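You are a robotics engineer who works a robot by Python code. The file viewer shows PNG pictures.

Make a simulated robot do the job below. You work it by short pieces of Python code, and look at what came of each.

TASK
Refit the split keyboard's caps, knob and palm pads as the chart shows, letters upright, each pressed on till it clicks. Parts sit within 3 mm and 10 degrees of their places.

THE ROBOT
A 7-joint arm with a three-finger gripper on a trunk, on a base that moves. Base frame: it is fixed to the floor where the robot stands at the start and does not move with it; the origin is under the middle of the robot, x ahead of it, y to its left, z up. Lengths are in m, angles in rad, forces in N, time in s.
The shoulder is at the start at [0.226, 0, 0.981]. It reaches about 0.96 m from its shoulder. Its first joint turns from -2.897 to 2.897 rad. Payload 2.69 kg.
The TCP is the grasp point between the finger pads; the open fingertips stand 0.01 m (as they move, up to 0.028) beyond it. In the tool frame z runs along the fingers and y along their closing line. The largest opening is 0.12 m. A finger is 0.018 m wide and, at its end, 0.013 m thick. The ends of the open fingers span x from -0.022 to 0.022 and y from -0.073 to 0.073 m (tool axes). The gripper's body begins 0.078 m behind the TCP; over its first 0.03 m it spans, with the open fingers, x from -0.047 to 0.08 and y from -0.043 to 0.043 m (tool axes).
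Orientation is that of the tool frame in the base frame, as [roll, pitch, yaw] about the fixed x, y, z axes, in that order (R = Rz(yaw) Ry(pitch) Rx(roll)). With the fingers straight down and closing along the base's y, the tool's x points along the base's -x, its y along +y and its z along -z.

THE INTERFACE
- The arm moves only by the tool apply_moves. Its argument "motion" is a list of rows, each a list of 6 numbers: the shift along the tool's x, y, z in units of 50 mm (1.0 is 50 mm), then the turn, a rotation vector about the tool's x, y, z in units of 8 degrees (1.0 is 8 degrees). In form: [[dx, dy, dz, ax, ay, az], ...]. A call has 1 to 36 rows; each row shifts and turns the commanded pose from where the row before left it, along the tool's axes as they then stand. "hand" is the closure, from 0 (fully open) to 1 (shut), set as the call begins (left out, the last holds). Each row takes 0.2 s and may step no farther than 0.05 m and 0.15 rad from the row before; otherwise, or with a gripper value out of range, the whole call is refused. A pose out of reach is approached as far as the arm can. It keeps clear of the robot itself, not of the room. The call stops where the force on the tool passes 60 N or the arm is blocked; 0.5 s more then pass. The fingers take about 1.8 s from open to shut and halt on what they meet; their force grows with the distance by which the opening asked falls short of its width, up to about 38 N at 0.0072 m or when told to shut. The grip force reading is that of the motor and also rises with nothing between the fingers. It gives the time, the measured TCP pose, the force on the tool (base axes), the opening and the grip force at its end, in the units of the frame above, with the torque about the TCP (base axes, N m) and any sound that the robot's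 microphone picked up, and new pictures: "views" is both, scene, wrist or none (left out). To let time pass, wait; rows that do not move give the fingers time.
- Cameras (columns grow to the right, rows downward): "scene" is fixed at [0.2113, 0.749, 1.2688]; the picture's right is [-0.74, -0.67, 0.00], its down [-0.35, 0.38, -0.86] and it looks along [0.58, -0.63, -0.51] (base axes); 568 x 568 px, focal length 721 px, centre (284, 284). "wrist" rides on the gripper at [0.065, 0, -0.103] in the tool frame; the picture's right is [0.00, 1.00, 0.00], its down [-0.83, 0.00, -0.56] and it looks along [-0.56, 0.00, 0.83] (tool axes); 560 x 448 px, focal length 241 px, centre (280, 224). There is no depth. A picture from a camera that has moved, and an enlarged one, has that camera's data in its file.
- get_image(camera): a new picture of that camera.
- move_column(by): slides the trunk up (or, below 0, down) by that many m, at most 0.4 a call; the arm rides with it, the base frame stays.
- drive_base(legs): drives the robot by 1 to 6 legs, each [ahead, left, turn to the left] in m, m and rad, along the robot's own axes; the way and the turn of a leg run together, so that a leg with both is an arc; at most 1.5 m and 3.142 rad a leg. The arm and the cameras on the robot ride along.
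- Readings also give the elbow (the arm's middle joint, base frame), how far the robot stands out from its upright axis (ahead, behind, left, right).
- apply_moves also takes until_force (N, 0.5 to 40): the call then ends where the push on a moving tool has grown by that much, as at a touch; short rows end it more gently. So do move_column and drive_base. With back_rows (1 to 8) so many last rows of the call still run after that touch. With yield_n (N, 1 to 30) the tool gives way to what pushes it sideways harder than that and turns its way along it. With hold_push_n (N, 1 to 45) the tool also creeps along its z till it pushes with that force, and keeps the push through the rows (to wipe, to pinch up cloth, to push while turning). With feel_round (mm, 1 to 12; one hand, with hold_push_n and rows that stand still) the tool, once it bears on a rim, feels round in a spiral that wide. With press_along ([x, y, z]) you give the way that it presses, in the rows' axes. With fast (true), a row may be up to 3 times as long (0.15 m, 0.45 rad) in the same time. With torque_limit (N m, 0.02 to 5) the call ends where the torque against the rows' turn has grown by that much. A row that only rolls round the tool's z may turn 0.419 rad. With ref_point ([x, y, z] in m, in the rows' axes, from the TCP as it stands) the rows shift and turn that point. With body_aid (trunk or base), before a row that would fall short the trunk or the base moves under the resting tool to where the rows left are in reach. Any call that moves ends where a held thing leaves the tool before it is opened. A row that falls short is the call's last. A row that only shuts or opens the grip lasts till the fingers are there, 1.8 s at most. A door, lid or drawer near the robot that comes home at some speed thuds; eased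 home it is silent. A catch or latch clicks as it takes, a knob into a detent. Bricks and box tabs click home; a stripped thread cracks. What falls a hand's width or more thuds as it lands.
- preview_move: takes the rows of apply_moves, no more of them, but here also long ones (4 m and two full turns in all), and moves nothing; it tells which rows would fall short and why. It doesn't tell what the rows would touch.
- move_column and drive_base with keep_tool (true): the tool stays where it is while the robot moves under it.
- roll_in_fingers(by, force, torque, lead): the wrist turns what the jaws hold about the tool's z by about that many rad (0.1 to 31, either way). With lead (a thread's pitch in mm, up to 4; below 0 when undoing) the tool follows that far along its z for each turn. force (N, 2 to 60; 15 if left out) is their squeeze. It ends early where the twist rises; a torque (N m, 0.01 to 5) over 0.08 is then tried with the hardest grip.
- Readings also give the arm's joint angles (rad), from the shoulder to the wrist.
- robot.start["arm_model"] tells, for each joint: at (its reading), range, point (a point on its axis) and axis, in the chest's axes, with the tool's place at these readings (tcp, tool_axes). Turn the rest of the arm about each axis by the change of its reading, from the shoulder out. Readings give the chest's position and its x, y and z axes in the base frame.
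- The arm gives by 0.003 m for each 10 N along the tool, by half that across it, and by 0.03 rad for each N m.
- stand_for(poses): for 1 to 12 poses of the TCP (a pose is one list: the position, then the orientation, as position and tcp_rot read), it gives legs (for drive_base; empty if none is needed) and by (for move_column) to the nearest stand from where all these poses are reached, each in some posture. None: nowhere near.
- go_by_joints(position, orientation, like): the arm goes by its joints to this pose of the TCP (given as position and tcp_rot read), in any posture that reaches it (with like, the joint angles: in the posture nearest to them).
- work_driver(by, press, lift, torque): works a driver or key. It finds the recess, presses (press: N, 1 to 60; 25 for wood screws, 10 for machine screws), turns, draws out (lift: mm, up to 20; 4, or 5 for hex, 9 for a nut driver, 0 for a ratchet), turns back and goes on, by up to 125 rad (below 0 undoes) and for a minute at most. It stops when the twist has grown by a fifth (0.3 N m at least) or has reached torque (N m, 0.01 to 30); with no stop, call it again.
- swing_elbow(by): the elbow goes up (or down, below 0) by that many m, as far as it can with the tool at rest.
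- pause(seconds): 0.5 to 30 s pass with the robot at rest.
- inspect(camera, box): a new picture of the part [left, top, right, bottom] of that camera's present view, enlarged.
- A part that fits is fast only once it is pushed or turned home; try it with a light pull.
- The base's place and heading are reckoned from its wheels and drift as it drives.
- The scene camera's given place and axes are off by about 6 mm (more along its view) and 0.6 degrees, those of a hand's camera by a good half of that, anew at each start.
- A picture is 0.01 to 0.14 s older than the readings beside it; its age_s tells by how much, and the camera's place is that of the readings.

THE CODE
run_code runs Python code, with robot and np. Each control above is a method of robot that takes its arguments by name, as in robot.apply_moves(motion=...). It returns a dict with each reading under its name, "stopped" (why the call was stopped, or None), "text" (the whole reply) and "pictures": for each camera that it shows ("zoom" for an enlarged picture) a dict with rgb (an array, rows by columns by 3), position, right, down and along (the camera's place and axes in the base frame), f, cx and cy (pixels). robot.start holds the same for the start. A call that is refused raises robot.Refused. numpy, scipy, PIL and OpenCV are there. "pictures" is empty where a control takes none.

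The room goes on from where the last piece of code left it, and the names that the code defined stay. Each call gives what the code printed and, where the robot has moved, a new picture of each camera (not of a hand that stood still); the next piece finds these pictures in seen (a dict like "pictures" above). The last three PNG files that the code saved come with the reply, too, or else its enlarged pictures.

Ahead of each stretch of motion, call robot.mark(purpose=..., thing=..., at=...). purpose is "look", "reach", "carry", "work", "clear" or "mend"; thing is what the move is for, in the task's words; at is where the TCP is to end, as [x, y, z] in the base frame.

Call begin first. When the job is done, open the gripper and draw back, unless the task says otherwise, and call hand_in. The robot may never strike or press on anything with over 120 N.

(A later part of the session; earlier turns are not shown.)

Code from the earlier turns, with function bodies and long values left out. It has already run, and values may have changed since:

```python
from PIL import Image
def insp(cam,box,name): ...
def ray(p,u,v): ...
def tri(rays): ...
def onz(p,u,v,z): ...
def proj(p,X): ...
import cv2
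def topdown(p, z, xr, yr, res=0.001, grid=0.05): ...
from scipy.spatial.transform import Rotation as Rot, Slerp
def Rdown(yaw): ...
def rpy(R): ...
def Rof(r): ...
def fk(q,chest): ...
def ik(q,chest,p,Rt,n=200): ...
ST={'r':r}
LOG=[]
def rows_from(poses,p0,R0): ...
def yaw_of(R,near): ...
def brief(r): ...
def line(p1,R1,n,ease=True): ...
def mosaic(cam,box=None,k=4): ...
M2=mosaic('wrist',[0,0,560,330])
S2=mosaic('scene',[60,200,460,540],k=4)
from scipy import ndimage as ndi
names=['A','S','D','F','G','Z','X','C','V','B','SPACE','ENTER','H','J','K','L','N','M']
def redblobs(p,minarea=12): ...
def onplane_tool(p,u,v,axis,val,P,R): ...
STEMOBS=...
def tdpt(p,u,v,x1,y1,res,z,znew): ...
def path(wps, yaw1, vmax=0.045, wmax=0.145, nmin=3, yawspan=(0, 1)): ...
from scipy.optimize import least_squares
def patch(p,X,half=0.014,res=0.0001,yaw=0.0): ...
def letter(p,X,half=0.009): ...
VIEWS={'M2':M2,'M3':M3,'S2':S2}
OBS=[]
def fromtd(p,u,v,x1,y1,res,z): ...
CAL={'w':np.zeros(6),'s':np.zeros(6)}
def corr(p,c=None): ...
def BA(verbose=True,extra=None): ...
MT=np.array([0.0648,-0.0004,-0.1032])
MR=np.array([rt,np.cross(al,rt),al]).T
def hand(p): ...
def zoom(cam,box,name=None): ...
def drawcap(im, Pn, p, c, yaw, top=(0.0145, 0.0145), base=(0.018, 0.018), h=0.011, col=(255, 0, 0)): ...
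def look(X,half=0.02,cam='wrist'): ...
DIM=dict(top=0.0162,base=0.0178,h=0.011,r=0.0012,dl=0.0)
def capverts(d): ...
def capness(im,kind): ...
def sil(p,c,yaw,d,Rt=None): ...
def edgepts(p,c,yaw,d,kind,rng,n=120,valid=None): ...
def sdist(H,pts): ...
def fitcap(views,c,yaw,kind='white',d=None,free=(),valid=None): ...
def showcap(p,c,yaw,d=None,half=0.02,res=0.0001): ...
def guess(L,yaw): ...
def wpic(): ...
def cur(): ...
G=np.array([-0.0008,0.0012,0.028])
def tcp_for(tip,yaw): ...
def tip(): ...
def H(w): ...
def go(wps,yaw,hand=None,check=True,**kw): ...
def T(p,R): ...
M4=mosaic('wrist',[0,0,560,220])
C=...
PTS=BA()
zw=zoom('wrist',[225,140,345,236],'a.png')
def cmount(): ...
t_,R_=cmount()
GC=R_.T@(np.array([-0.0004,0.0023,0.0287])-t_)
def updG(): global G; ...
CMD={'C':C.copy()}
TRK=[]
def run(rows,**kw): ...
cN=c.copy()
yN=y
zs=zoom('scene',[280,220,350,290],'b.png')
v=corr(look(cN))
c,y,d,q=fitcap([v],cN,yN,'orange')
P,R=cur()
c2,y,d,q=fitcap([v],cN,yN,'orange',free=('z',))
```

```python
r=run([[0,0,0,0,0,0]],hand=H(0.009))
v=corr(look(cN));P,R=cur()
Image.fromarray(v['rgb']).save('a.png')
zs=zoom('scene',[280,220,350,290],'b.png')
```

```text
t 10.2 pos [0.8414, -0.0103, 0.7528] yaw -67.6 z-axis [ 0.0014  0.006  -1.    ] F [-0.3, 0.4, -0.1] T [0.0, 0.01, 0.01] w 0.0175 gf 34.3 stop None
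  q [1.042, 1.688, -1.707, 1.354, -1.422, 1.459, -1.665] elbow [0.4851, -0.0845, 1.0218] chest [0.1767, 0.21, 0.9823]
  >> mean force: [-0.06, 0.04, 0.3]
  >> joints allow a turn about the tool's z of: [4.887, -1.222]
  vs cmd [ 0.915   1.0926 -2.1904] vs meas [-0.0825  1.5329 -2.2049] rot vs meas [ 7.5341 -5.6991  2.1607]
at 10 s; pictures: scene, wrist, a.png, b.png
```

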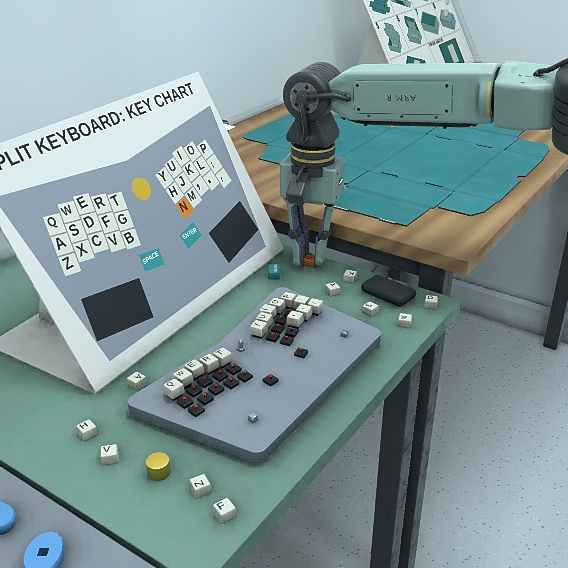

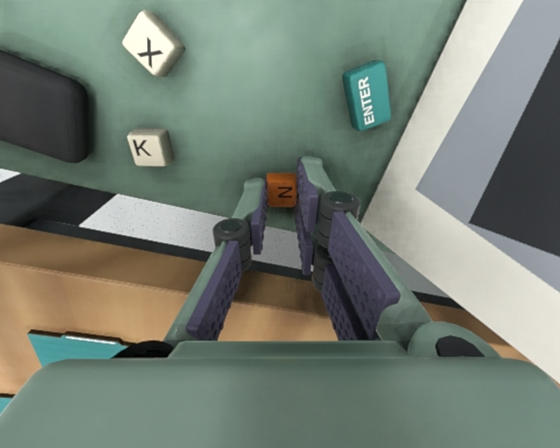

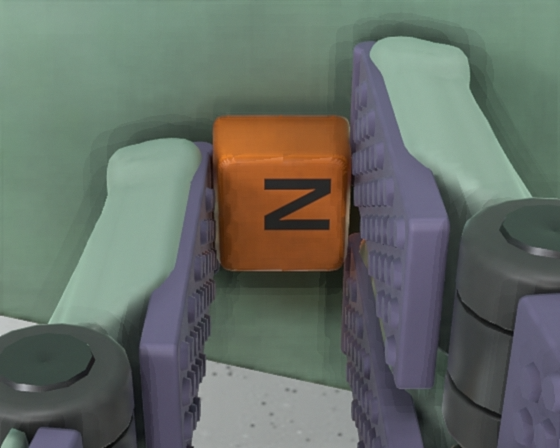

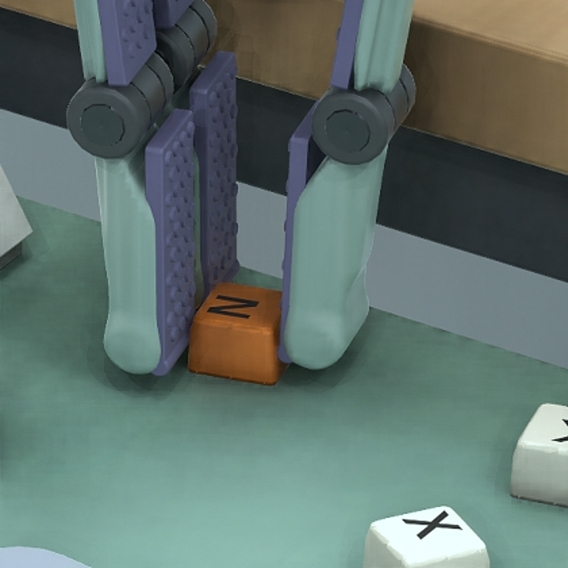

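```python
def inhand(capyaw_rel,kind='white',depth=0.0045,d=None,free=(),name='a.png'):
    # pose of the held cap in the hand frame, from the wrist camera alone
    u=proj(dict(position=cmount()[0],right=cmount()[1][:,0],down=cmount()[1][:,1],along=cmount()[1][:,2],f=241.3,cx=280,cy=224),G-[0,0,depth])
    v=zoom('wrist',[u[0]-47,u[1]-40,u[0]+47,u[1]+35.2])
    t_,R_=cmount();F=np.diag([-1.,1,-1])   # a level frame that rides with the hand
    v['position']=F@t_;v['right'],v['down'],v['along']=(F@R_).T
    c0=F@(G-[0,0,depth])
    c,y,dd,q=fitcap([v],c0,capyaw_rel,kind,d=d,free=free)
    im=showcap(v,c,y,dd,0.02,0.00007)
    if name:Image.fromarray(im).save(name)
    cH=F@c;print('in hand',(cH-G)*1000,'yaw',round(np.degrees(y),2),q)
    return cH,y,v
cH,yH,vH=inhand(np.pi/2,'orange',0.0045);inhand(np.pi/2,'orange',0.0045,free=('z',),name=None)
def kyaw(side):
    pr=['HN','JM'] if side=='R' else ['AZ','SX','DC','FV','GB']
    if side=='R':
        # columns give the direction on the right half
        v=sum(PTS['st'+a]-PTS['st'+b] for a,b in pr);return np.arctan2(v[1],v[0])
    v=sum(PTS['st'+a]-PTS['st'+b] for a,b in pr);return np.arctan2(v[1],v[0])
print(np.degrees([kyaw('L'),kyaw('R')]))
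yP=kyaw('R')-np.pi/2
tgt=PTS['stN']+[0,0,DIM['h']+0.008]      # cap top, hovering
tp=tgt-Rdown(yP)@(cH-G)
t0=tip()
robot.mark(purpose="carry",thing="N cap",at=list(tcp_for(tp-[0,0,0.0115],yP)))
r=go([t0+[-0.002,0.003,0.03],t0+[-0.03,0.045,0.058],tp+[0.012,-0.02,0.02],tp],yP,vmax=0.04)
M5=mosaic('wrist',[0,0,560,330])
Image.fromarray(topdown(corr(M5),0.7435,(0.64,0.80),(0.10,0.32),0.0002,0.01)).save('td.png')
```

```text
in hand [ 0.3937 -0.1404 -4.5   ] yaw 90.66 (120, 0.65)
in hand [ 0.2009 -0.0978 -4.0746] yaw 90.66 (120, 0.71)
[-2.2759 17.7261]
t 13.2 pos [0.709, 0.191, 0.7894] yaw -72.5 z-axis [-0.0022 -0.0049 -1.    ] F [0.1, -0.3, -1.1] T [-0.01, -0.02, 0.01] w 0.0175 gf 34.2 stop None
  q [1.061, 1.845, -1.627, 2.04, -1.349, 1.405, -0.929] elbow [0.4746, -0.0784, 1.0802] chest [0.1767, 0.21, 0.9825]
  >> joints allow a turn about the tool's z of: [4.014, -2.094]
  vs cmd [ 0.7049 -0.5843  1.0372] vs meas [ 0.2645 -1.2137  2.3889] rot vs meas [-4.4717  1.0489 -3.4531]
  rows 12 tip [0.712  0.1897 0.7611] err [ 0.2352 -1.35    2.3854]
at 13 s; pictures: scene, wrist, a.png, td.png
```

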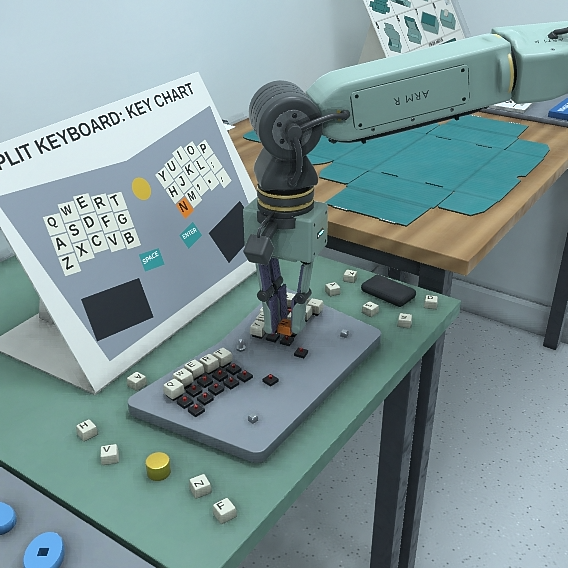

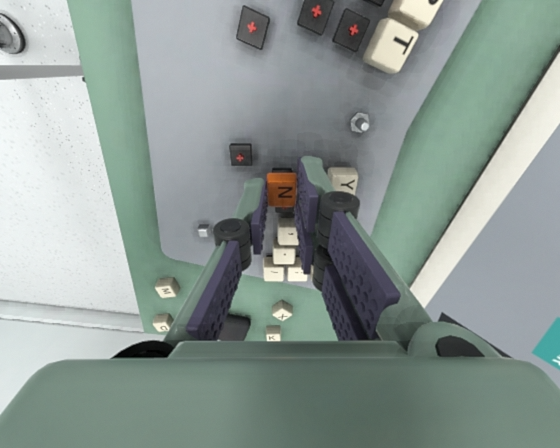

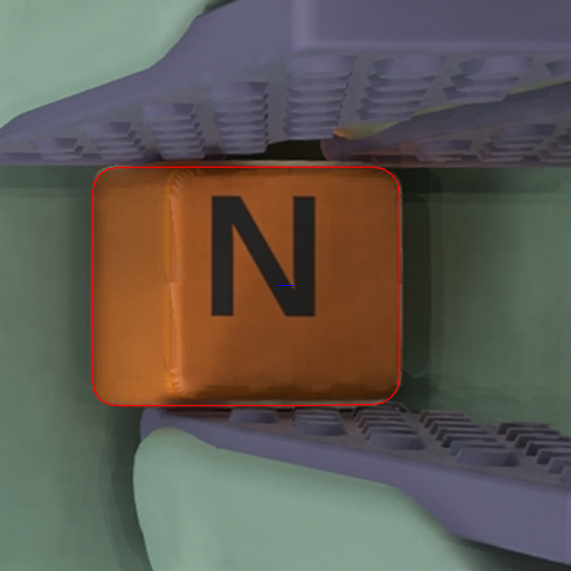

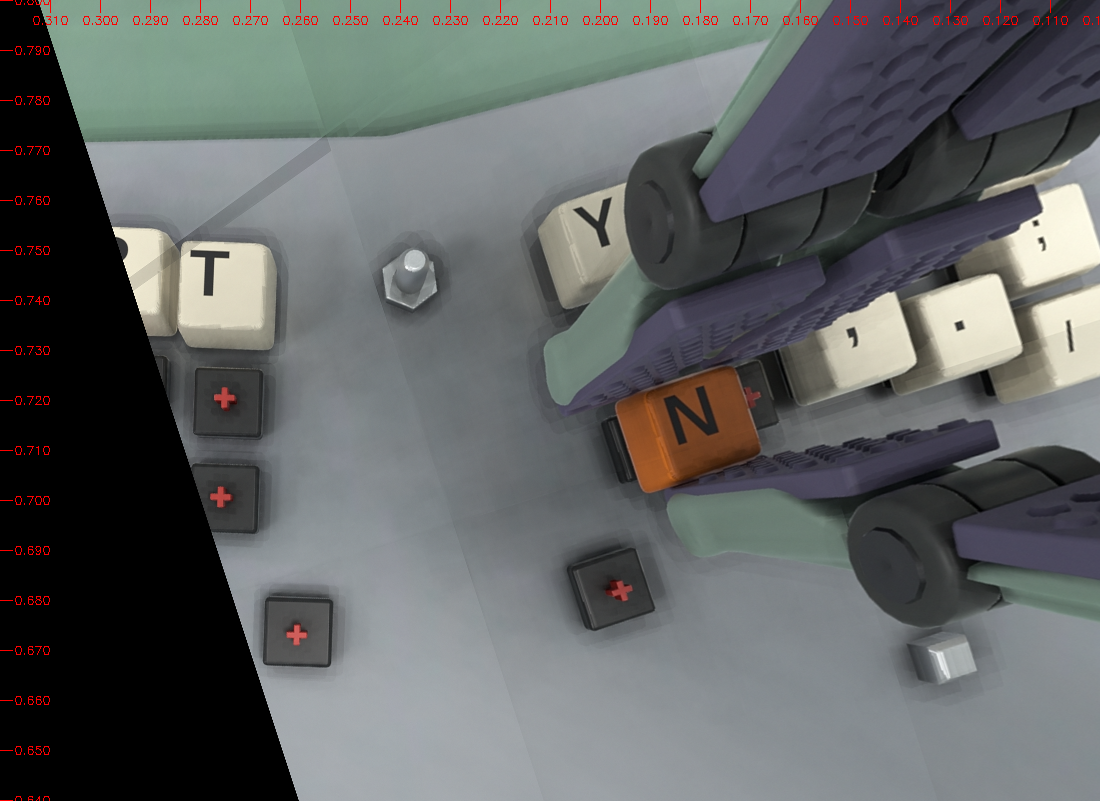

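```python
LEFT=['A','S','D','F','G','Z','X','C','V','B','SPACE']
KY={'L':kyaw('L'),'R':kyaw('R')}
def side(n):return 'L' if n in LEFT else 'R'
def inview(p,X,m=0.004):
    if (X-p['position'])@p['along']<0.03:return False
    uv=proj(p,X+np.array([[m,m,0],[m,-m,0],[-m,m,0],[-m,-m,0]]));h,w=p['rgb'].shape[:2]
    if (uv<1).any() or (uv[:,0]>w-2).any() or (uv[:,1]>h-2).any():return False
    return all(p['rgb'][int(b),int(a)].any() for a,b in uv)
def crossT(res):
    a=(np.arange(int(0.0056/res)//2*2+1)-int(0.0056/res)//2)*res;A,B=np.meshgrid(a,a)
    t=(((abs(A)<0.00205)&(abs(B)<0.00062))|((abs(B)<0.00205)&(abs(A)<0.00062))).astype(np.float32)
    return cv2.GaussianBlur(t,(0,0),0.00015/res)
def stem(p,X,yaw,rng=0.004):
    if not inview(p,X,0.0028):return None
    res=0.00005;im,Pn=patch(p,X,rng+0.003,res,yaw);f=im.astype(np.float32)
    red=np.clip(f[...,0]-np.maximum(f[...,1],f[...,2]),0,None)
    if red.max()<35:return None
    g=np.where(red>0.35*red.max(),f[...,0]+f[...,1],0);top=np.percentile(g[g>0],90)
    g=np.clip((g-0.65*top)/(0.3*top),0,1).astype(np.float32)
    t=crossT(res);cc=cv2.matchTemplate(g,t,cv2.TM_CCOEFF_NORMED);i,j=np.unravel_index(np.argmax(cc),cc.shape)
    if cc[i,j]<0.8:return None
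    return proj(p,Pn[i+t.shape[0]//2,j+t.shape[1]//2])
AREA={}
def letter2(p,X,name,half=0.0085):
    if not inview(p,X,0.005):return None
    im,Pn=patch(p,X,half);g=cv2.GaussianBlur(im[...,0].astype(float),(0,0),1)
    hi=np.percentile(g[40:-40,40:-40],75);lo=g[30:-30,30:-30].min()
    if hi-lo<35:return None
    lab,n=ndi.label(g<(hi+lo)/2);best=None
    for i in range(1,n+1):
        mm=lab==i
        if mm.sum()<120 or mm[0].any() or mm[-1].any() or mm[:,0].any() or mm[:,-1].any():continue
        c=Pn[mm].mean(0);d=np.linalg.norm(c-X)
        if d<0.004 and (best is None or d<best[0]):best=(d,c,mm.sum())
    if best is None:return None
    if name in AREA and abs(best[2]/AREA[name]-1)>0.15:return None
    AREA.setdefault(name,best[2])
    return proj(p,best[1])
VP={}   # per-view pose correction (shift, turn about the TCP; base axes)
def full(p,vn=None,c=None,e=None):
    q=corr(p,c)
    if e is None:e=VP.get(vn)
    if e is None or p['cam']!='wrist':return q
    P=hand(p)[0];Q=Rot.from_rotvec(e[3:]).as_matrix()
    q['position']=P+e[:3]+Q@(q['position']-P)
    for k in('right','down','along'):q[k]=Q@q[k]
    return q
GONE={'LN'}; COVERED=set()
GROUP=lambda n:'stem' if n.startswith('st') else ('seat' if n.startswith('K_') or n in['LQ','LW','LE','LR','LT','LY','LU','LO','LP'] else 'loose')
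def detect(p,vn):
    q=full(p,vn);out={}
    for n,X in PTS.items():
        if n in GONE:continue
        if n.startswith('st'):uv=stem(q,X,KY[side(n[2:])])
        else:uv=letter2(q,X,n)
        if uv is not None:out[n]=uv
    return out
def addview(p,vn):
    global OBS
    VIEWS[vn]=p;d=detect(p,vn);OBS=[o for o in OBS if o[0]!=vn]+[(vn,n,uv) for n,uv in d.items()];return d
def BA(verbose=True):
    global PTS
    pts=sorted({o[1] for o in OBS});ix={n:i for i,n in enumerate(pts)}
    wv=[v for v in VIEWS if VIEWS[v]['cam']=='wrist'];nv=len(wv)
    byv={}
    for o in OBS:byv.setdefault(o[0],[]).append(o)
    byv={v:(np.array([ix[o[1]] for o in l]),np.array([o[2] for o in l])) for v,l in byv.items()}
    gi=np.array([['stem','seat','loose'].index(GROUP(n)) for n in pts]);X0=np.array([PTS[n] for n in pts])
    z0=[X0[gi==k,2].mean() for k in range(3)]
    HP={v:hand(VIEWS[v])[0] for v in wv}
    def un(x):
        X=np.c_[x[15+6*nv:].reshape(-1,2),x[12:15][gi]];return X,{v:x[15+6*i:21+6*i] for i,v in enumerate(wv)}
    def res(x,split=False):
        X,vp=un(x);out=[]
        for v,(ii,uv) in byv.items():
            p=VIEWS[v];q=full(p,None,x[:6] if p['cam']=='wrist' else x[6:12],vp.get(v))
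            e=(proj(q,X[ii])-uv)*(np.linalg.norm(X[ii]-q['position'],axis=1)/q['f'])[:,None]
            out.append(e.ravel()/(0.0001 if p['cam']=='wrist' else 0.0002))
        if split:return out
        out+=[x[:3]/0.003,x[3:6]/0.006,x[6:9]/0.008,x[9:12]/0.012,(x[15:15+6*nv].reshape(-1,6)/([0.0007]*3+[0.002]*3)).ravel()]
        return np.concatenate(out)
    x0=np.r_[CAL['w'],CAL['s'],z0,np.concatenate([VP.get(v,np.zeros(6)) for v in wv]),X0[:,:2].ravel()]
    s=least_squares(res,x0,x_scale=0.001,loss='soft_l1',f_scale=2,max_nfev=15)
    CAL['w']=s.x[:6];CAL['s']=s.x[6:12];X,vp=un(s.x);VP.update(vp)
    PTS.update({n:X[i] for n,i in ix.items()});updG()
    if verbose:
        sd=np.sqrt(np.diag(np.linalg.inv(s.jac.T@s.jac)))
        print('w',CAL['w']*1000,'+-',sd[:6]*1000);print('s',CAL['s']*1000,'z',s.x[12:15],'G',G*1000)
        for v,e in list(zip(byv,res(s.x,True)))[-6:]:
            e=np.linalg.norm(e.reshape(-1,2),axis=1);print(v,len(e),round(float(np.sqrt(np.mean(e**2))),2),VP.get(v,np.zeros(1))*1000,[(pts[i],round(k,1)) for i,k in zip(byv[v][0],e) if k>2.5])
# more landmarks: punctuation, I, loose M and D
for n,uv in {'K_,':(1017,460),'K_.':(1087,455),'K_/':(1160,462),'K_I':(967,327)}.items():
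    PTS[n]=onz(corr(M2),*proj(M2,[0.87-uv[1]*0.0003,0.46-uv[0]*0.0003,0.737]),0.7516)
for n,uv in {'LM':(779,465),'LD':(892,463),'LV':(74,313),'LZ':(128,497),'LF':(120,557)}.items():
    PTS[n]=onz(corr(S2),*proj(S2,[0.92-uv[1]*0.0006,0.5-uv[0]*0.0006,0.724]),0.7285)
GONE=set()
for vn in ['M2','M3','M4']:print(vn,list(addview(VIEWS[vn],vn)))
old=[o for o in OBS if o[0]=='S2'];d=addview(S2,'S2');print('S2',list(d));OBS+=[o for o in old if o[1] not in d]
GONE={'LN'}
print('M5',list(addview(M5,'M5')))
BA()
```

```text
M2 ['LA', 'LE', 'LH', 'LK', 'LN', 'LO', 'LP', 'LQ', 'LR', 'LS', 'LT', 'LU', 'LW', 'LX', 'LY', 'stA', 'stB', 'stC', 'stD', 'stENTER', 'stF', 'stG', 'stH', 'stJ', 'stK', 'stL', 'stM', 'stN', 'stS', 'stSPACE', 'stV', 'stX', 'stZ', 'K_,', 'K_.', 'K_/', 'K_I', 'LV']
M3 ['LK', 'LN', 'LX']
M4 ['LK']
S2 ['LA', 'LE', 'LH', 'LK', 'LN', 'LO', 'LP', 'LQ', 'LR', 'LS', 'LT', 'LU', 'LW', 'LX', 'LY', 'stA', 'stB', 'stC', 'stD', 'stENTER', 'stF', 'stG', 'stH', 'stK', 'stL', 'stM', 'stN', 'stS', 'stSPACE', 'stV', 'stX', 'stZ', 'K_,', 'K_.', 'K_/', 'K_I', 'LM', 'LD', 'LZ', 'LF']
M5 ['LT', 'LX', 'LY', 'stENTER', 'stG', 'stSPACE', 'K_,', 'K_.', 'K_/', 'LD']
w [ 1.3016 -0.0577 -1.0504  0.3824  3.5949 -2.7968] +- [1.0101 1.7849 2.466  1.9785 2.4778 3.1182]
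s [ 2.0504  5.6195  5.4601  7.6098 -1.5387  2.7926] z [0.7435 0.7516 0.728 ] G [ 0.0017  2.7124 29.0224]
M2 38 5.19 [ 0.7625 -0.0903  0.7932  1.1764  0.2411  0.0546] [('stC', np.float64(14.8)), ('stF', np.float64(10.6)), ('stH', np.float64(5.8)), ('stL', np.float64(7.9)), ('stS', np.float64(10.3)), ('stSPACE', np.float64(21.8))]
M3 3 0.8 [ 0.5298 -0.1833  0.1744 -0.0546 -0.1082 -0.1928] []
M4 1 0.09 [ 0.4287 -0.3391 -0.0019 -0.0202 -0.0236  0.0374] []
S2 41 11.77 [0.] [('stC', np.float64(4.5)), ('stD', np.float64(27.4)), ('stENTER', np.float64(22.8)), ('stF', np.float64(3.0)), ('stG', np.float64(25.8)), ('stH', np.float64(24.8)), ('stK', np.float64(24.7)), ('stL', np.float64(22.2)), ('stN', np.float64(23.7)), ('stS', np.float64(4.3)), ('stSPACE', np.float64(6.9)), ('stV', np.float64(26.1)), ('stX', np.float64(26.1))]
M5 10 16.1 [-0.871   2.1705 -1.2516 -0.3995  0.0569  0.2487] [('LX', np.float64(2.5)), ('stSPACE', np.float64(50.8))]
at 13 s; pictures: none, as the robot has not moved
```

```python
DBG=[]
def stem(p,X,yaw,rng=0.004):
    if not inview(p,X,0.0028):return None
    res=0.00005;im,Pn=patch(p,X,rng+0.003,res,yaw);f=im.astype(np.float32)
    red=np.clip(f[...,0]-np.maximum(f[...,1],f[...,2]),0,None)
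    if red.max()<35:return None
    g=np.where(red>0.35*red.max(),f[...,0]+f[...,1],0);top=np.percentile(g[g>0],90)
    g=np.clip((g-0.65*top)/(0.3*top),0,1).astype(np.float32)
    t=crossT(res);cc=cv2.matchTemplate(g,t,cv2.TM_SQDIFF)/(t**2).sum();i,j=np.unravel_index(np.argmin(cc),cc.shape)
    i2,j2=i+t.shape[0]//2,j+t.shape[1]//2
    d=im.copy();cv2.circle(d,(int(j2),int(i2)),3,(0,255,0),-1);cv2.putText(d,'%.2f'%cc[i,j],(5,25),0,0.8,(255,255,0),2);DBG.append(cv2.resize(d,(140,140),interpolation=cv2.INTER_AREA))
    if cc[i,j]>0.35:return None
    return proj(p,Pn[i2,j2])
def letter2(p,X,name,half=0.0085):
    if not inview(p,X,0.005):return None
    im,Pn=patch(p,X,half);g=cv2.GaussianBlur(im[...,0].astype(float),(0,0),1)
    hi=np.percentile(g[40:-40,40:-40],80);lo=g[45:-45,45:-45].min()
    if hi-lo<35:return None
    lab,n=ndi.label(g<(hi+lo)/2);best=None
    for i in range(1,n+1):
        mm=lab==i
        if mm.sum()<120 or mm[0].any() or mm[-1].any() or mm[:,0].any() or mm[:,-1].any():continue
        c=Pn[mm].mean(0);d=np.linalg.norm(c-X)
        if d<0.004 and (best is None or d<best[0]):best=(d,c,mm.sum())
    if best is None:return None
    if name in AREA and abs(best[2]/AREA[name]-1)>0.22:return None
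    AREA.setdefault(name,best[2])
    return proj(p,best[1])
VP.clear()
for n in names:PTS['st'+n]=onz(corr(M2),*STEMOBS[0][2][n],0.7433)
GONE=set()
for vn in ['M2','M3','M4']:print(vn,list(addview(VIEWS[vn],vn)))
OBS=[o for o in OBS if not(o[0]=='S2' and o[1].startswith('st'))]+[('S2','st'+n,uv) for n,uv in STEMOBS[1][2].items()]
GONE={'LN'}
print('M5',list(addview(M5,'M5')))
BA()
def sheet(L,name,w=10):
    L=list(L);L+= [np.zeros_like(L[0])]*(-len(L)%w)
    Image.fromarray(np.vstack([np.hstack(L[i:i+w]) for i in range(0,len(L),w)])).save(name)
sheet(DBG,'a.png')
```

```text
M2 ['LA', 'LE', 'LH', 'LK', 'LN', 'LO', 'LP', 'LQ', 'LR', 'LS', 'LT', 'LU', 'LW', 'LX', 'LY', 'stA', 'stB', 'stC', 'stD', 'stENTER', 'stF', 'stG', 'stH', 'stJ', 'stK', 'stL', 'stM', 'stN', 'stS', 'stSPACE', 'stV', 'stX', 'stZ', 'K_,', 'K_.', 'K_/', 'K_I', 'LV']
M3 ['LK', 'LN', 'LX']
M4 ['LK', 'LN', 'LX']
M5 ['LT', 'LY', 'stENTER', 'stG', 'stSPACE', 'K_,', 'K_.', 'K_/']
w [ 1.0802 -0.3057 -1.1411  0.34    4.0122 -2.5632] +- [0.9953 1.7816 2.4673 1.9606 2.5858 3.1176]
s [ 2.4141  5.5161  5.7995  7.3806 -1.5395  2.8031] z [0.7434 0.7516 0.7281] G [ 0.2519  2.5555 29.0811]
S2 41 0.39 [0.] []
M2 38 0.24 [ 0.6101 -0.0024  0.7795  0.5121 -0.0486  0.2278] []
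M3 3 0.54 [ 0.4523 -0.391   0.1984 -0.048  -0.0702 -0.0749] []
M4 3 0.35 [ 0.3374 -0.4813  0.189  -0.0266  0.0006  0.0459] []
M5 8 0.57 [-0.9623  1.9411 -1.2562  0.0742  0.0554 -0.1327] []
at 13 s; pictures: a.png
```

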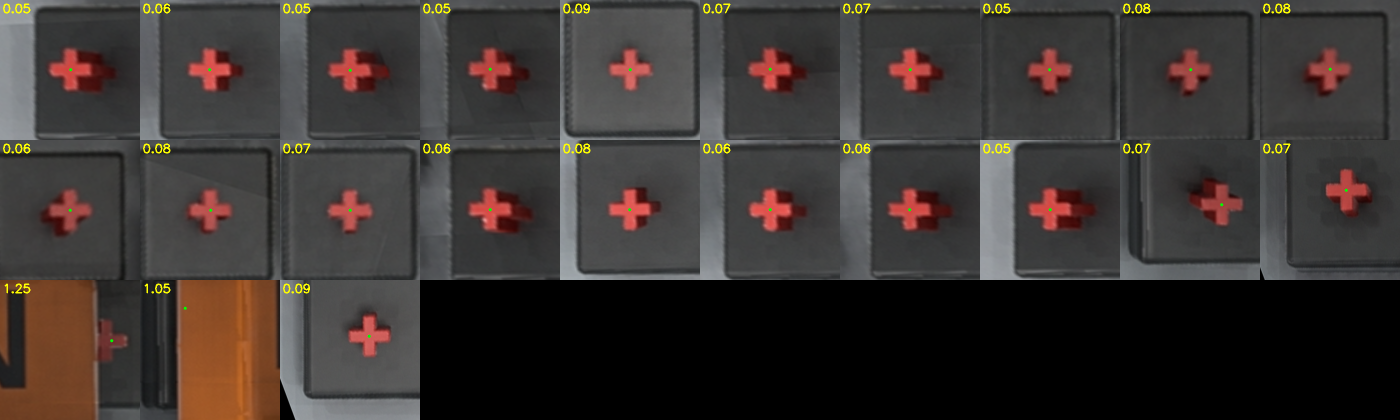

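```python
def pose(vn):
    P,R=hand(VIEWS[vn]);e=VP[vn];return P+e[:3],Rot.from_rotvec(e[3:]).as_matrix()@R
KY={'L':kyaw('L'),'R':kyaw('R')};print(np.degrees(list(KY.values())))
cH,yH,vH=inhand(np.pi/2,'orange',0.0043)
P,R=pose('M5');cW=P+R@cH
print('cap top',cW,'bottom-stem mm',(cW+R[:,2]*DIM['h']-PTS['stN'])*1000,'z axis',R[:,2],'yaw err',np.degrees(yaw_of(R,ST['yaw'])+yH-KY['R']))
print('cmd',CMD['C'][:3,3],'true',P,(P-CMD['C'][:3,3])*1000,Rot.from_matrix(R@CMD['C'][:3,:3].T).as_rotvec()*1000)
zs=look(PTS['stN']+[0,0,0.008],0.025,'scene');Image.fromarray(zs['rgb']).save('b.png')
print(proj(corr(zs),PTS['stN']),proj(corr(zs),cW))
```

```text
[-2.3134 17.7868]
in hand [ 0.209  -0.1382 -4.3   ] yaw 90.8 (116, 0.74)
cap top [0.7109 0.1925 0.7637] bottom-stem mm [-0.6628  0.6236  8.5781] z axis [-0.0011 -0.0044 -1.    ] yaw err 0.5364495627545751
cmd [0.709  0.1901 0.7887] true [0.7087 0.1914 0.7885] [-0.2573  1.3568 -0.219 ] [ 1.0474 -0.8501 -1.5786]
[285.9592 315.4795] [285.9882 237.5683]
at 13 s; pictures: a.png, b.png
```

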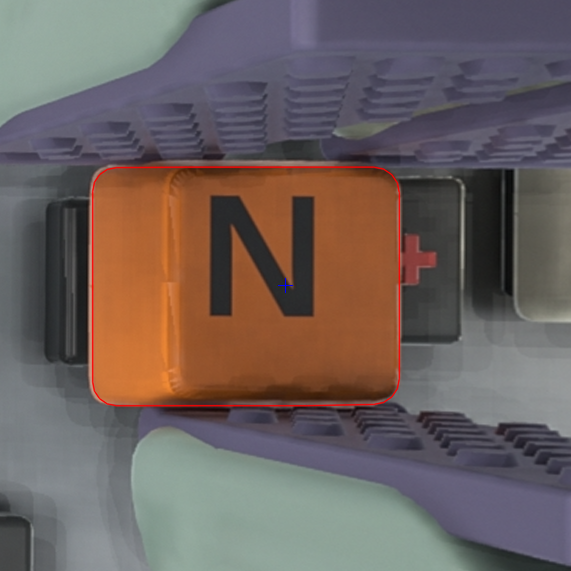

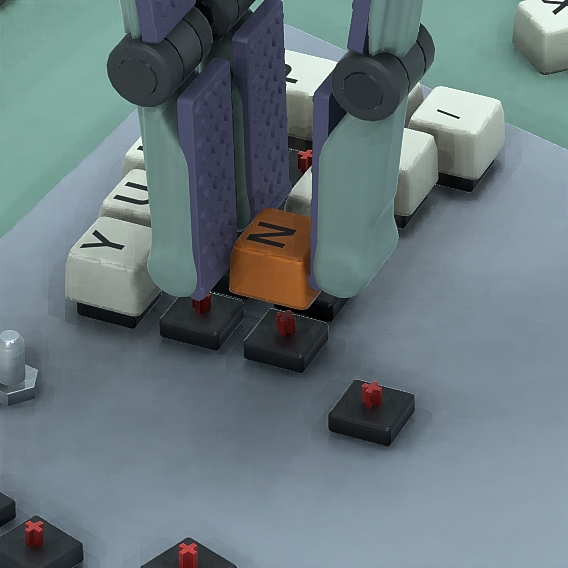

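```python
def pnp(p,vn,e0=None,keys=None):
    VIEWS[vn]=p;VP[vn]=np.zeros(6) if e0 is None else e0
    for it in range(2):
        d=detect(p,vn)
        if keys:d={n:u for n,u in d.items() if keys(n)}
        if not d:print('no landmarks');return d
        X=np.array([PTS[n] for n in d]);uv=np.array(list(d.values()))
        def res(e):
            q=full(p,None,None,e);r=(proj(q,X)-uv)*(np.linalg.norm(X-q['position'],axis=1)/q['f'])[:,None]
            return np.r_[r.ravel()/0.0001,e/([0.001]*3+[0.002]*3)]
        s=least_squares(res,VP[vn],x_scale=0.001,loss='soft_l1',f_scale=2);VP[vn]=s.x
    e=np.linalg.norm(s.fun[:-6].reshape(-1,2),axis=1);sd=np.sqrt(np.diag(np.linalg.inv(s.jac.T@s.jac)))
    print('pnp',vn,len(d),'rms',round(float(np.sqrt(np.mean(e**2)))/10,3),'mm; corr',s.x*1000,'sd',sd[:3]*1000,[(n,round(k/10,2)) for n,k in zip(d,e) if k>2.5])
    return d
NV=[5]
def locate(keep=False,keys=None,box=(0,0,560,330)):
    global OBS
    NV[0]+=1;vn='M%d'%NV[0];p=mosaic('wrist',list(box));d=pnp(p,vn,keys=keys);P,R=pose(vn)
    if keep:OBS+=[(vn,n,uv) for n,uv in d.items()]
    q=full(p,vn)
    if not keep:del VIEWS[vn]
    print('  true-cmd',(P-CMD['C'][:3,3])*1000,Rot.from_matrix(R@CMD['C'][:3,:3].T).as_rotvec()*1000)
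    ST['view']=q;ST['pose']=(P,R)
    return P,R
def shift(dw,R,n=1,dyaw=0):
    return [list(R.T@np.array(dw)/0.05/n)+[0,0,-dyaw/np.radians(8)/n]]*n
err=cW+R[:,2]*DIM['h']-PTS['stN']
r=run(shift([-err[0],-err[1],0.001-err[2]],R,2,-np.radians(0.5)))
P,R=locate();cW=P+R@cH
print('bottom-stem mm',(cW+R[:,2]*DIM['h']-PTS['stN'])*1000,'yaw err',np.degrees(yaw_of(R,ST['yaw'])+yH-KY['R']))
zs=look(PTS['stN']+[0,0,0.008],0.025,'scene');Image.fromarray(zs['rgb']).save('b.png')
```

```text
t 13.8 pos [0.71, 0.1896, 0.7826] yaw -73.0 z-axis [-0.0045 -0.0045 -1.    ] F [-0.4, -0.1, -0.5] T [-0.02, -0.02, -0.01] w 0.0175 gf 34.1 stop None
  q [1.061, 1.836, -1.644, 2.042, -1.363, 1.395, -0.92] elbow [0.4752, -0.0786, 1.074] chest [0.1768, 0.21, 0.9824]
  >> joints allow a turn about the tool's z of: [4.014, -2.094]
  vs cmd [ 0.3115 -1.7518 -0.0218] vs meas [-0.3994 -1.1739 -1.0589] rot vs meas [-0.0337  2.1166 -1.2918]
pnp M6 10 rms 0.083 mm; corr [-1.499   2.4252 -0.9237 -1.7062 -2.1818  1.0944] sd [0.0512 0.0427 0.068 ] []
  true-cmd [-1.1875  0.6735 -0.9455] [-0.7664 -0.9731 -1.6443]
bottom-stem mm [-0.9223 -0.777   0.2723] yaw err 0.032382706626869956
at 14 s; pictures: scene, wrist, b.png
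```

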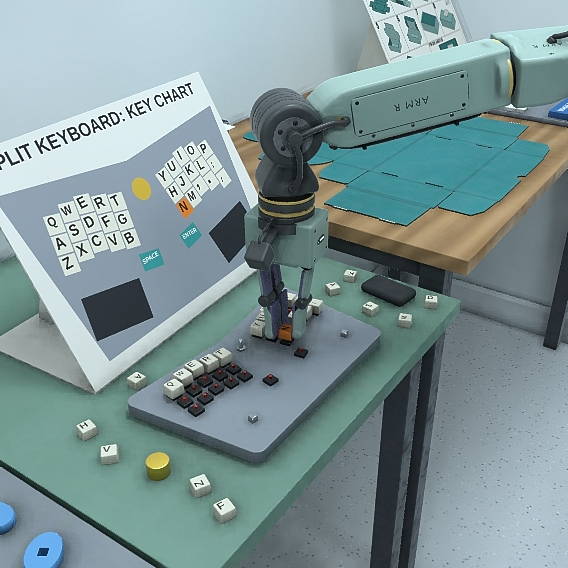

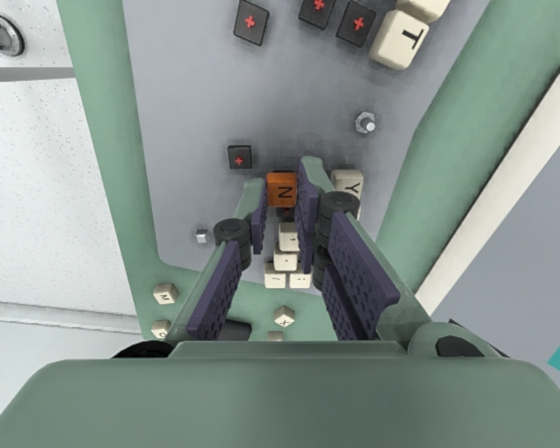

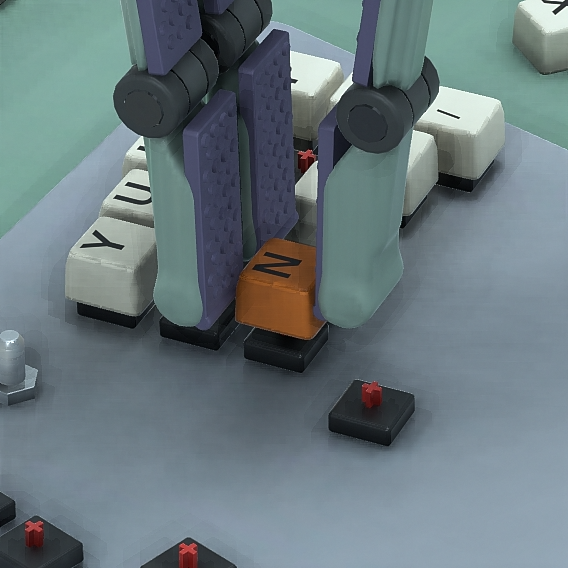

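```python
err=cW+R[:,2]*DIM['h']-PTS['stN']
r=run(shift([-err[0],-err[1],0],R,1))
P,R=locate();cW=P+R@cH
print('bottom-stem mm',(cW+R[:,2]*DIM['h']-PTS['stN'])*1000,'yaw err',np.degrees(yaw_of(R,ST['yaw'])+yH-KY['R']))
```

```text
t 14.3 pos [0.7124, 0.1911, 0.7809] yaw -73.0 z-axis [-0.0045 -0.0045 -1.    ] F [0.1, 0.4, 0.2] T [-0.01, -0.02, -0.02] w 0.0175 gf 34.1 stop None
  q [1.056, 1.836, -1.644, 2.037, -1.363, 1.395, -0.918] elbow [0.4784, -0.0746, 1.0757] chest [0.1768, 0.2101, 0.9824]
  >> joints allow a turn about the tool's z of: [4.014, -2.094]
  vs cmd [ 1.1009 -0.0951 -0.0197] vs meas [0.7872 1.6592 0.0025] rot vs meas [-1.6627  0.1028  0.3357]
pnp M7 10 rms 0.089 mm; corr [-1.5821  1.474  -0.9361 -0.513  -2.8247  0.5899] sd [0.0512 0.0434 0.071 ] []
  true-cmd [-0.4813  1.3789 -0.9558] [-1.2356 -1.5143 -1.8155]
bottom-stem mm [0.7249 0.6895 0.2624] yaw err 0.022482367655821414
at 14 s; pictures: scene, wrist, 213_zoom.png, 214_zoom.png, 215_zoom.png
```

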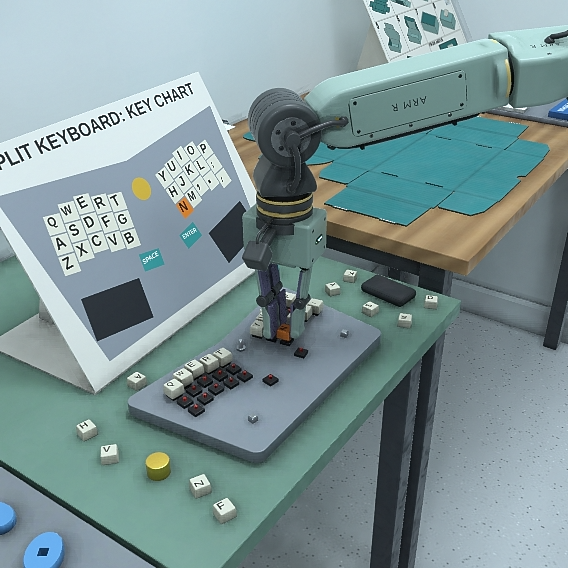

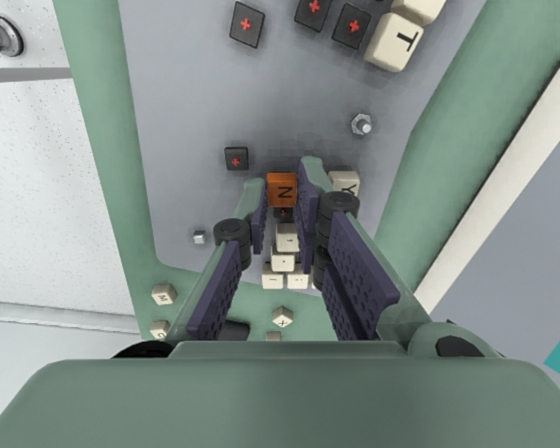

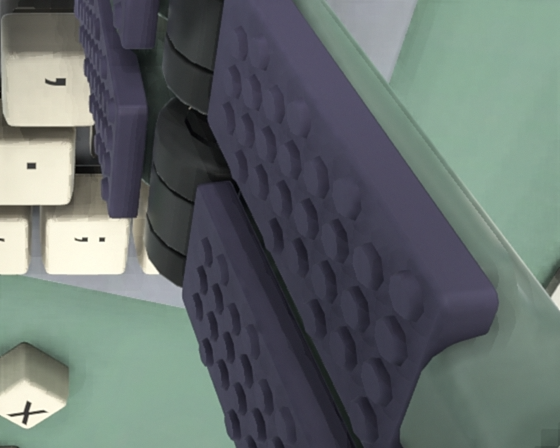

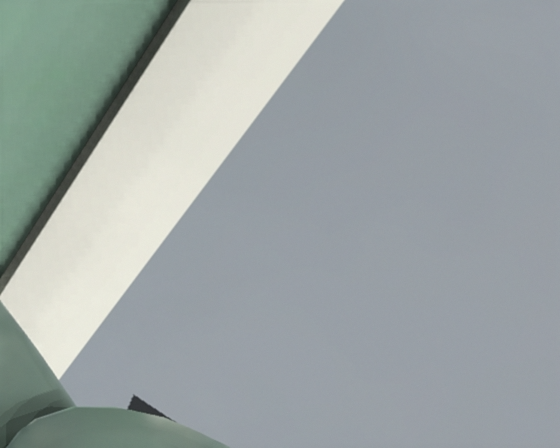

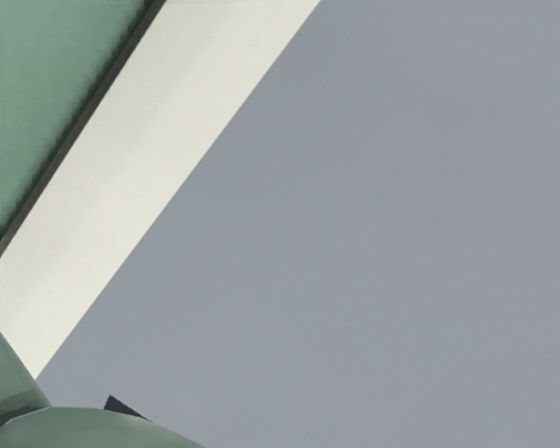

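```python
def blank():Image.fromarray(np.zeros((4,4,3),np.uint8)).save('n.png')
err=cW+R[:,2]*DIM['h']-PTS['stN']
robot.mark(purpose="work",thing="N cap",at=list(P-[0,0,0.004]))
r=run(shift([-err[0]*0.85,-err[1]*0.85,0],R,1)+shift([0,0,-0.005],R,5),until_force=3)
P,R=locate();cW=P+R@cH
print('bottom-stem mm',(cW+R[:,2]*DIM['h']-PTS['stN'])*1000,'top',cW)
inhand(np.pi/2,'orange',0.0043)
zs=look(PTS['stN']+[0,0,0.008],0.025,'scene');Image.fromarray(zs['rgb']).save('b.png')
```

```text
t 16.4 pos [0.7108, 0.1897, 0.7755] yaw -73.0 z-axis [-0.0029 -0.0061 -1.    ] F [1.1, -0.2, -3.5] T [-0.03, -0.09, -0.01] w 0.0175 gf 33.7 stop stopped in row 6: the force on the tool changed by as much as was asked; the commanded pose now lies on the row's line, as far along as the tool got
  q [1.059, 1.829, -1.655, 2.042, -1.377, 1.386, -0.916] elbow [0.4757, -0.0766, 1.074] chest [0.1769, 0.21, 0.9824]
  >> joints allow a turn about the tool's z of: [4.014, -2.094]
  >> heard: snap
  >> stopped in row 6: the force on the tool changed by as much as was asked; the commanded pose now lies on the row's line, as far along as the tool got
  vs cmd [ 0.1779 -1.1301 -1.8655] vs meas [-0.915  -1.0329 -1.8471] rot vs meas [ 1.7717 -3.3915  0.0863]
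pnp M8 10 rms 0.082 mm; corr [-0.6369  1.5876  0.0932 -2.2068 -1.6857 -0.1561] sd [0.0455 0.0407 0.0656] []
  true-cmd [-0.459   0.4574 -1.7723] [-1.155  -3.7665 -2.4706]
bottom-stem mm [ 0.2072 -0.8116 -5.5489] top [0.7117 0.1911 0.7496]
in hand [ 0.2288 -0.1269 -4.3   ] yaw 91.03 (120, 0.81)
at 16 s; pictures: scene, wrist, a.png, b.png
```

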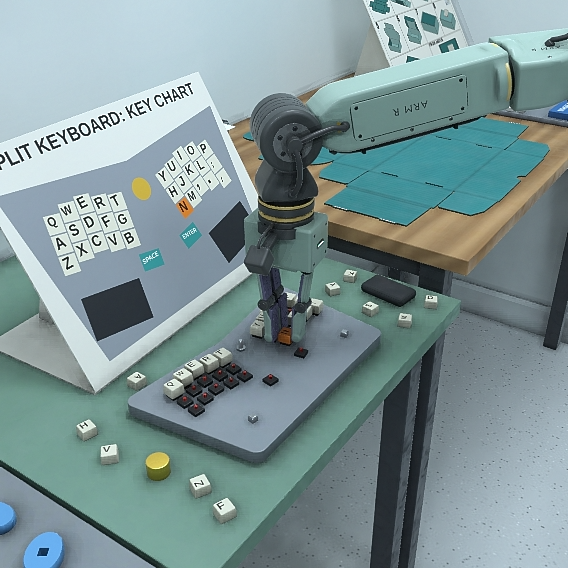

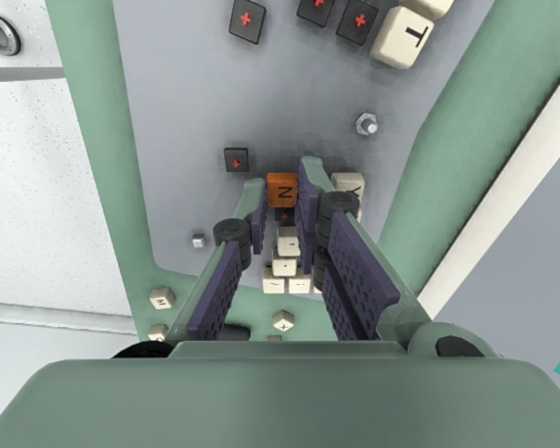

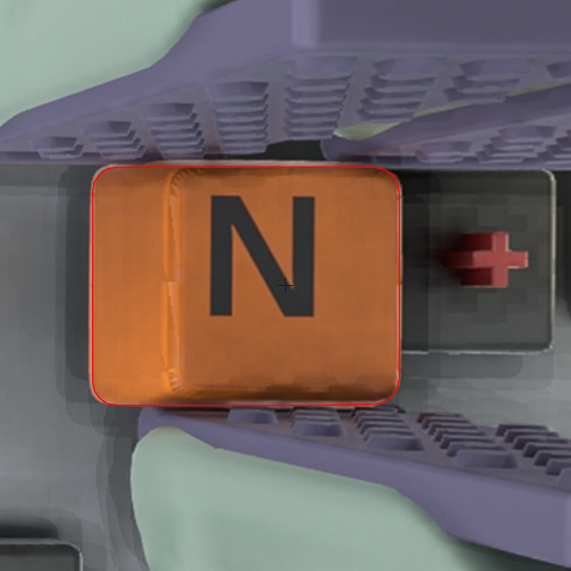

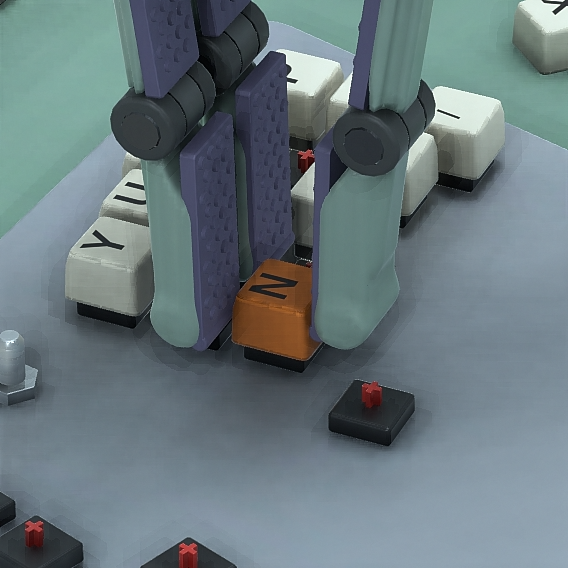

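```python
ZL=0.7281
v4=full(M4,'M4');v2=full(M2,'M2');s2=corr(S2)
dE=dict(DIM,dl=0.008)
c,y,dE,q=fitcap([v4],[0.861,0.055,ZL],np.radians(-137),'teal',d=dE,free=('dl',));print(c,np.degrees(y),dE,q)
c,y,dE,q=fitcap([v4],c,y,'teal',d=dE,free=('dl',));print(c,np.degrees(y),dE,q)
CAPS={'ENTER':(c,y)};ims=[showcap(v4,c,y,dE)]
for n,yaw,vs in (('X',-115,[v2,v4]),('K',111,[v2,v4]),('S',0,[v2]),('A',180,[v2]),('H',-5,[v2]),('M',28,[s2]),('D',-58,[s2]),('V',-25,[s2]),('Z',-105,[s2]),('F',-10,[s2])):
    y=np.radians(yaw);c,y,d,q=fitcap(vs,guess(PTS['L'+n],y),y);c,y,d,q=fitcap(vs,c,y);CAPS[n]=(c,y);print(n,c,round(np.degrees(y),1),q);ims.append(showcap(vs[0],c,y))
sheet(ims,'a.png',4)
Image.fromarray(topdown(v4,0.7165,(0.82,0.93),(-0.03,0.11),0.0002,0.01)).save('td.png')
```

```text
[0.8626 0.0539 0.7281] -136.53862004779177 {'top': 0.0167, 'base': 0.0181, 'h': 0.0117, 'r': 0.0018, 'dl': np.float64(0.009370242609264655)} (120, 0.73)
[0.8626 0.0539 0.7281] -136.5296412193774 {'top': 0.0167, 'base': 0.0181, 'h': 0.0117, 'r': 0.0018, 'dl': np.float64(0.009371179731684819)} (120, 0.78)
X [0.7639 0.0345 0.7281] -115.1 (240, 0.57)
K [ 0.7681 -0.0124  0.7281] 111.1 (240, 0.84)
S [0.691  0.0413 0.7281] -0.5 (120, 1.23)
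A [0.804  0.3581 0.7281] 184.5 (120, 0.85)
H [0.7756 0.4481 0.7281] -6.6 (120, 0.5)
M [0.6391 0.0334 0.7281] 26.7 (120, 0.62)
D [ 0.6385 -0.0307  0.7281] -61.9 (120, 0.57)
V [0.7258 0.4544 0.7281] -36.3 (120, 0.48)
Z [0.6221 0.4202 0.7281] -109.2 (120, 0.32)
F [0.5812 0.4258 0.7281] -13.0 (120, 0.51)
at 16 s; pictures: a.png, td.png
```

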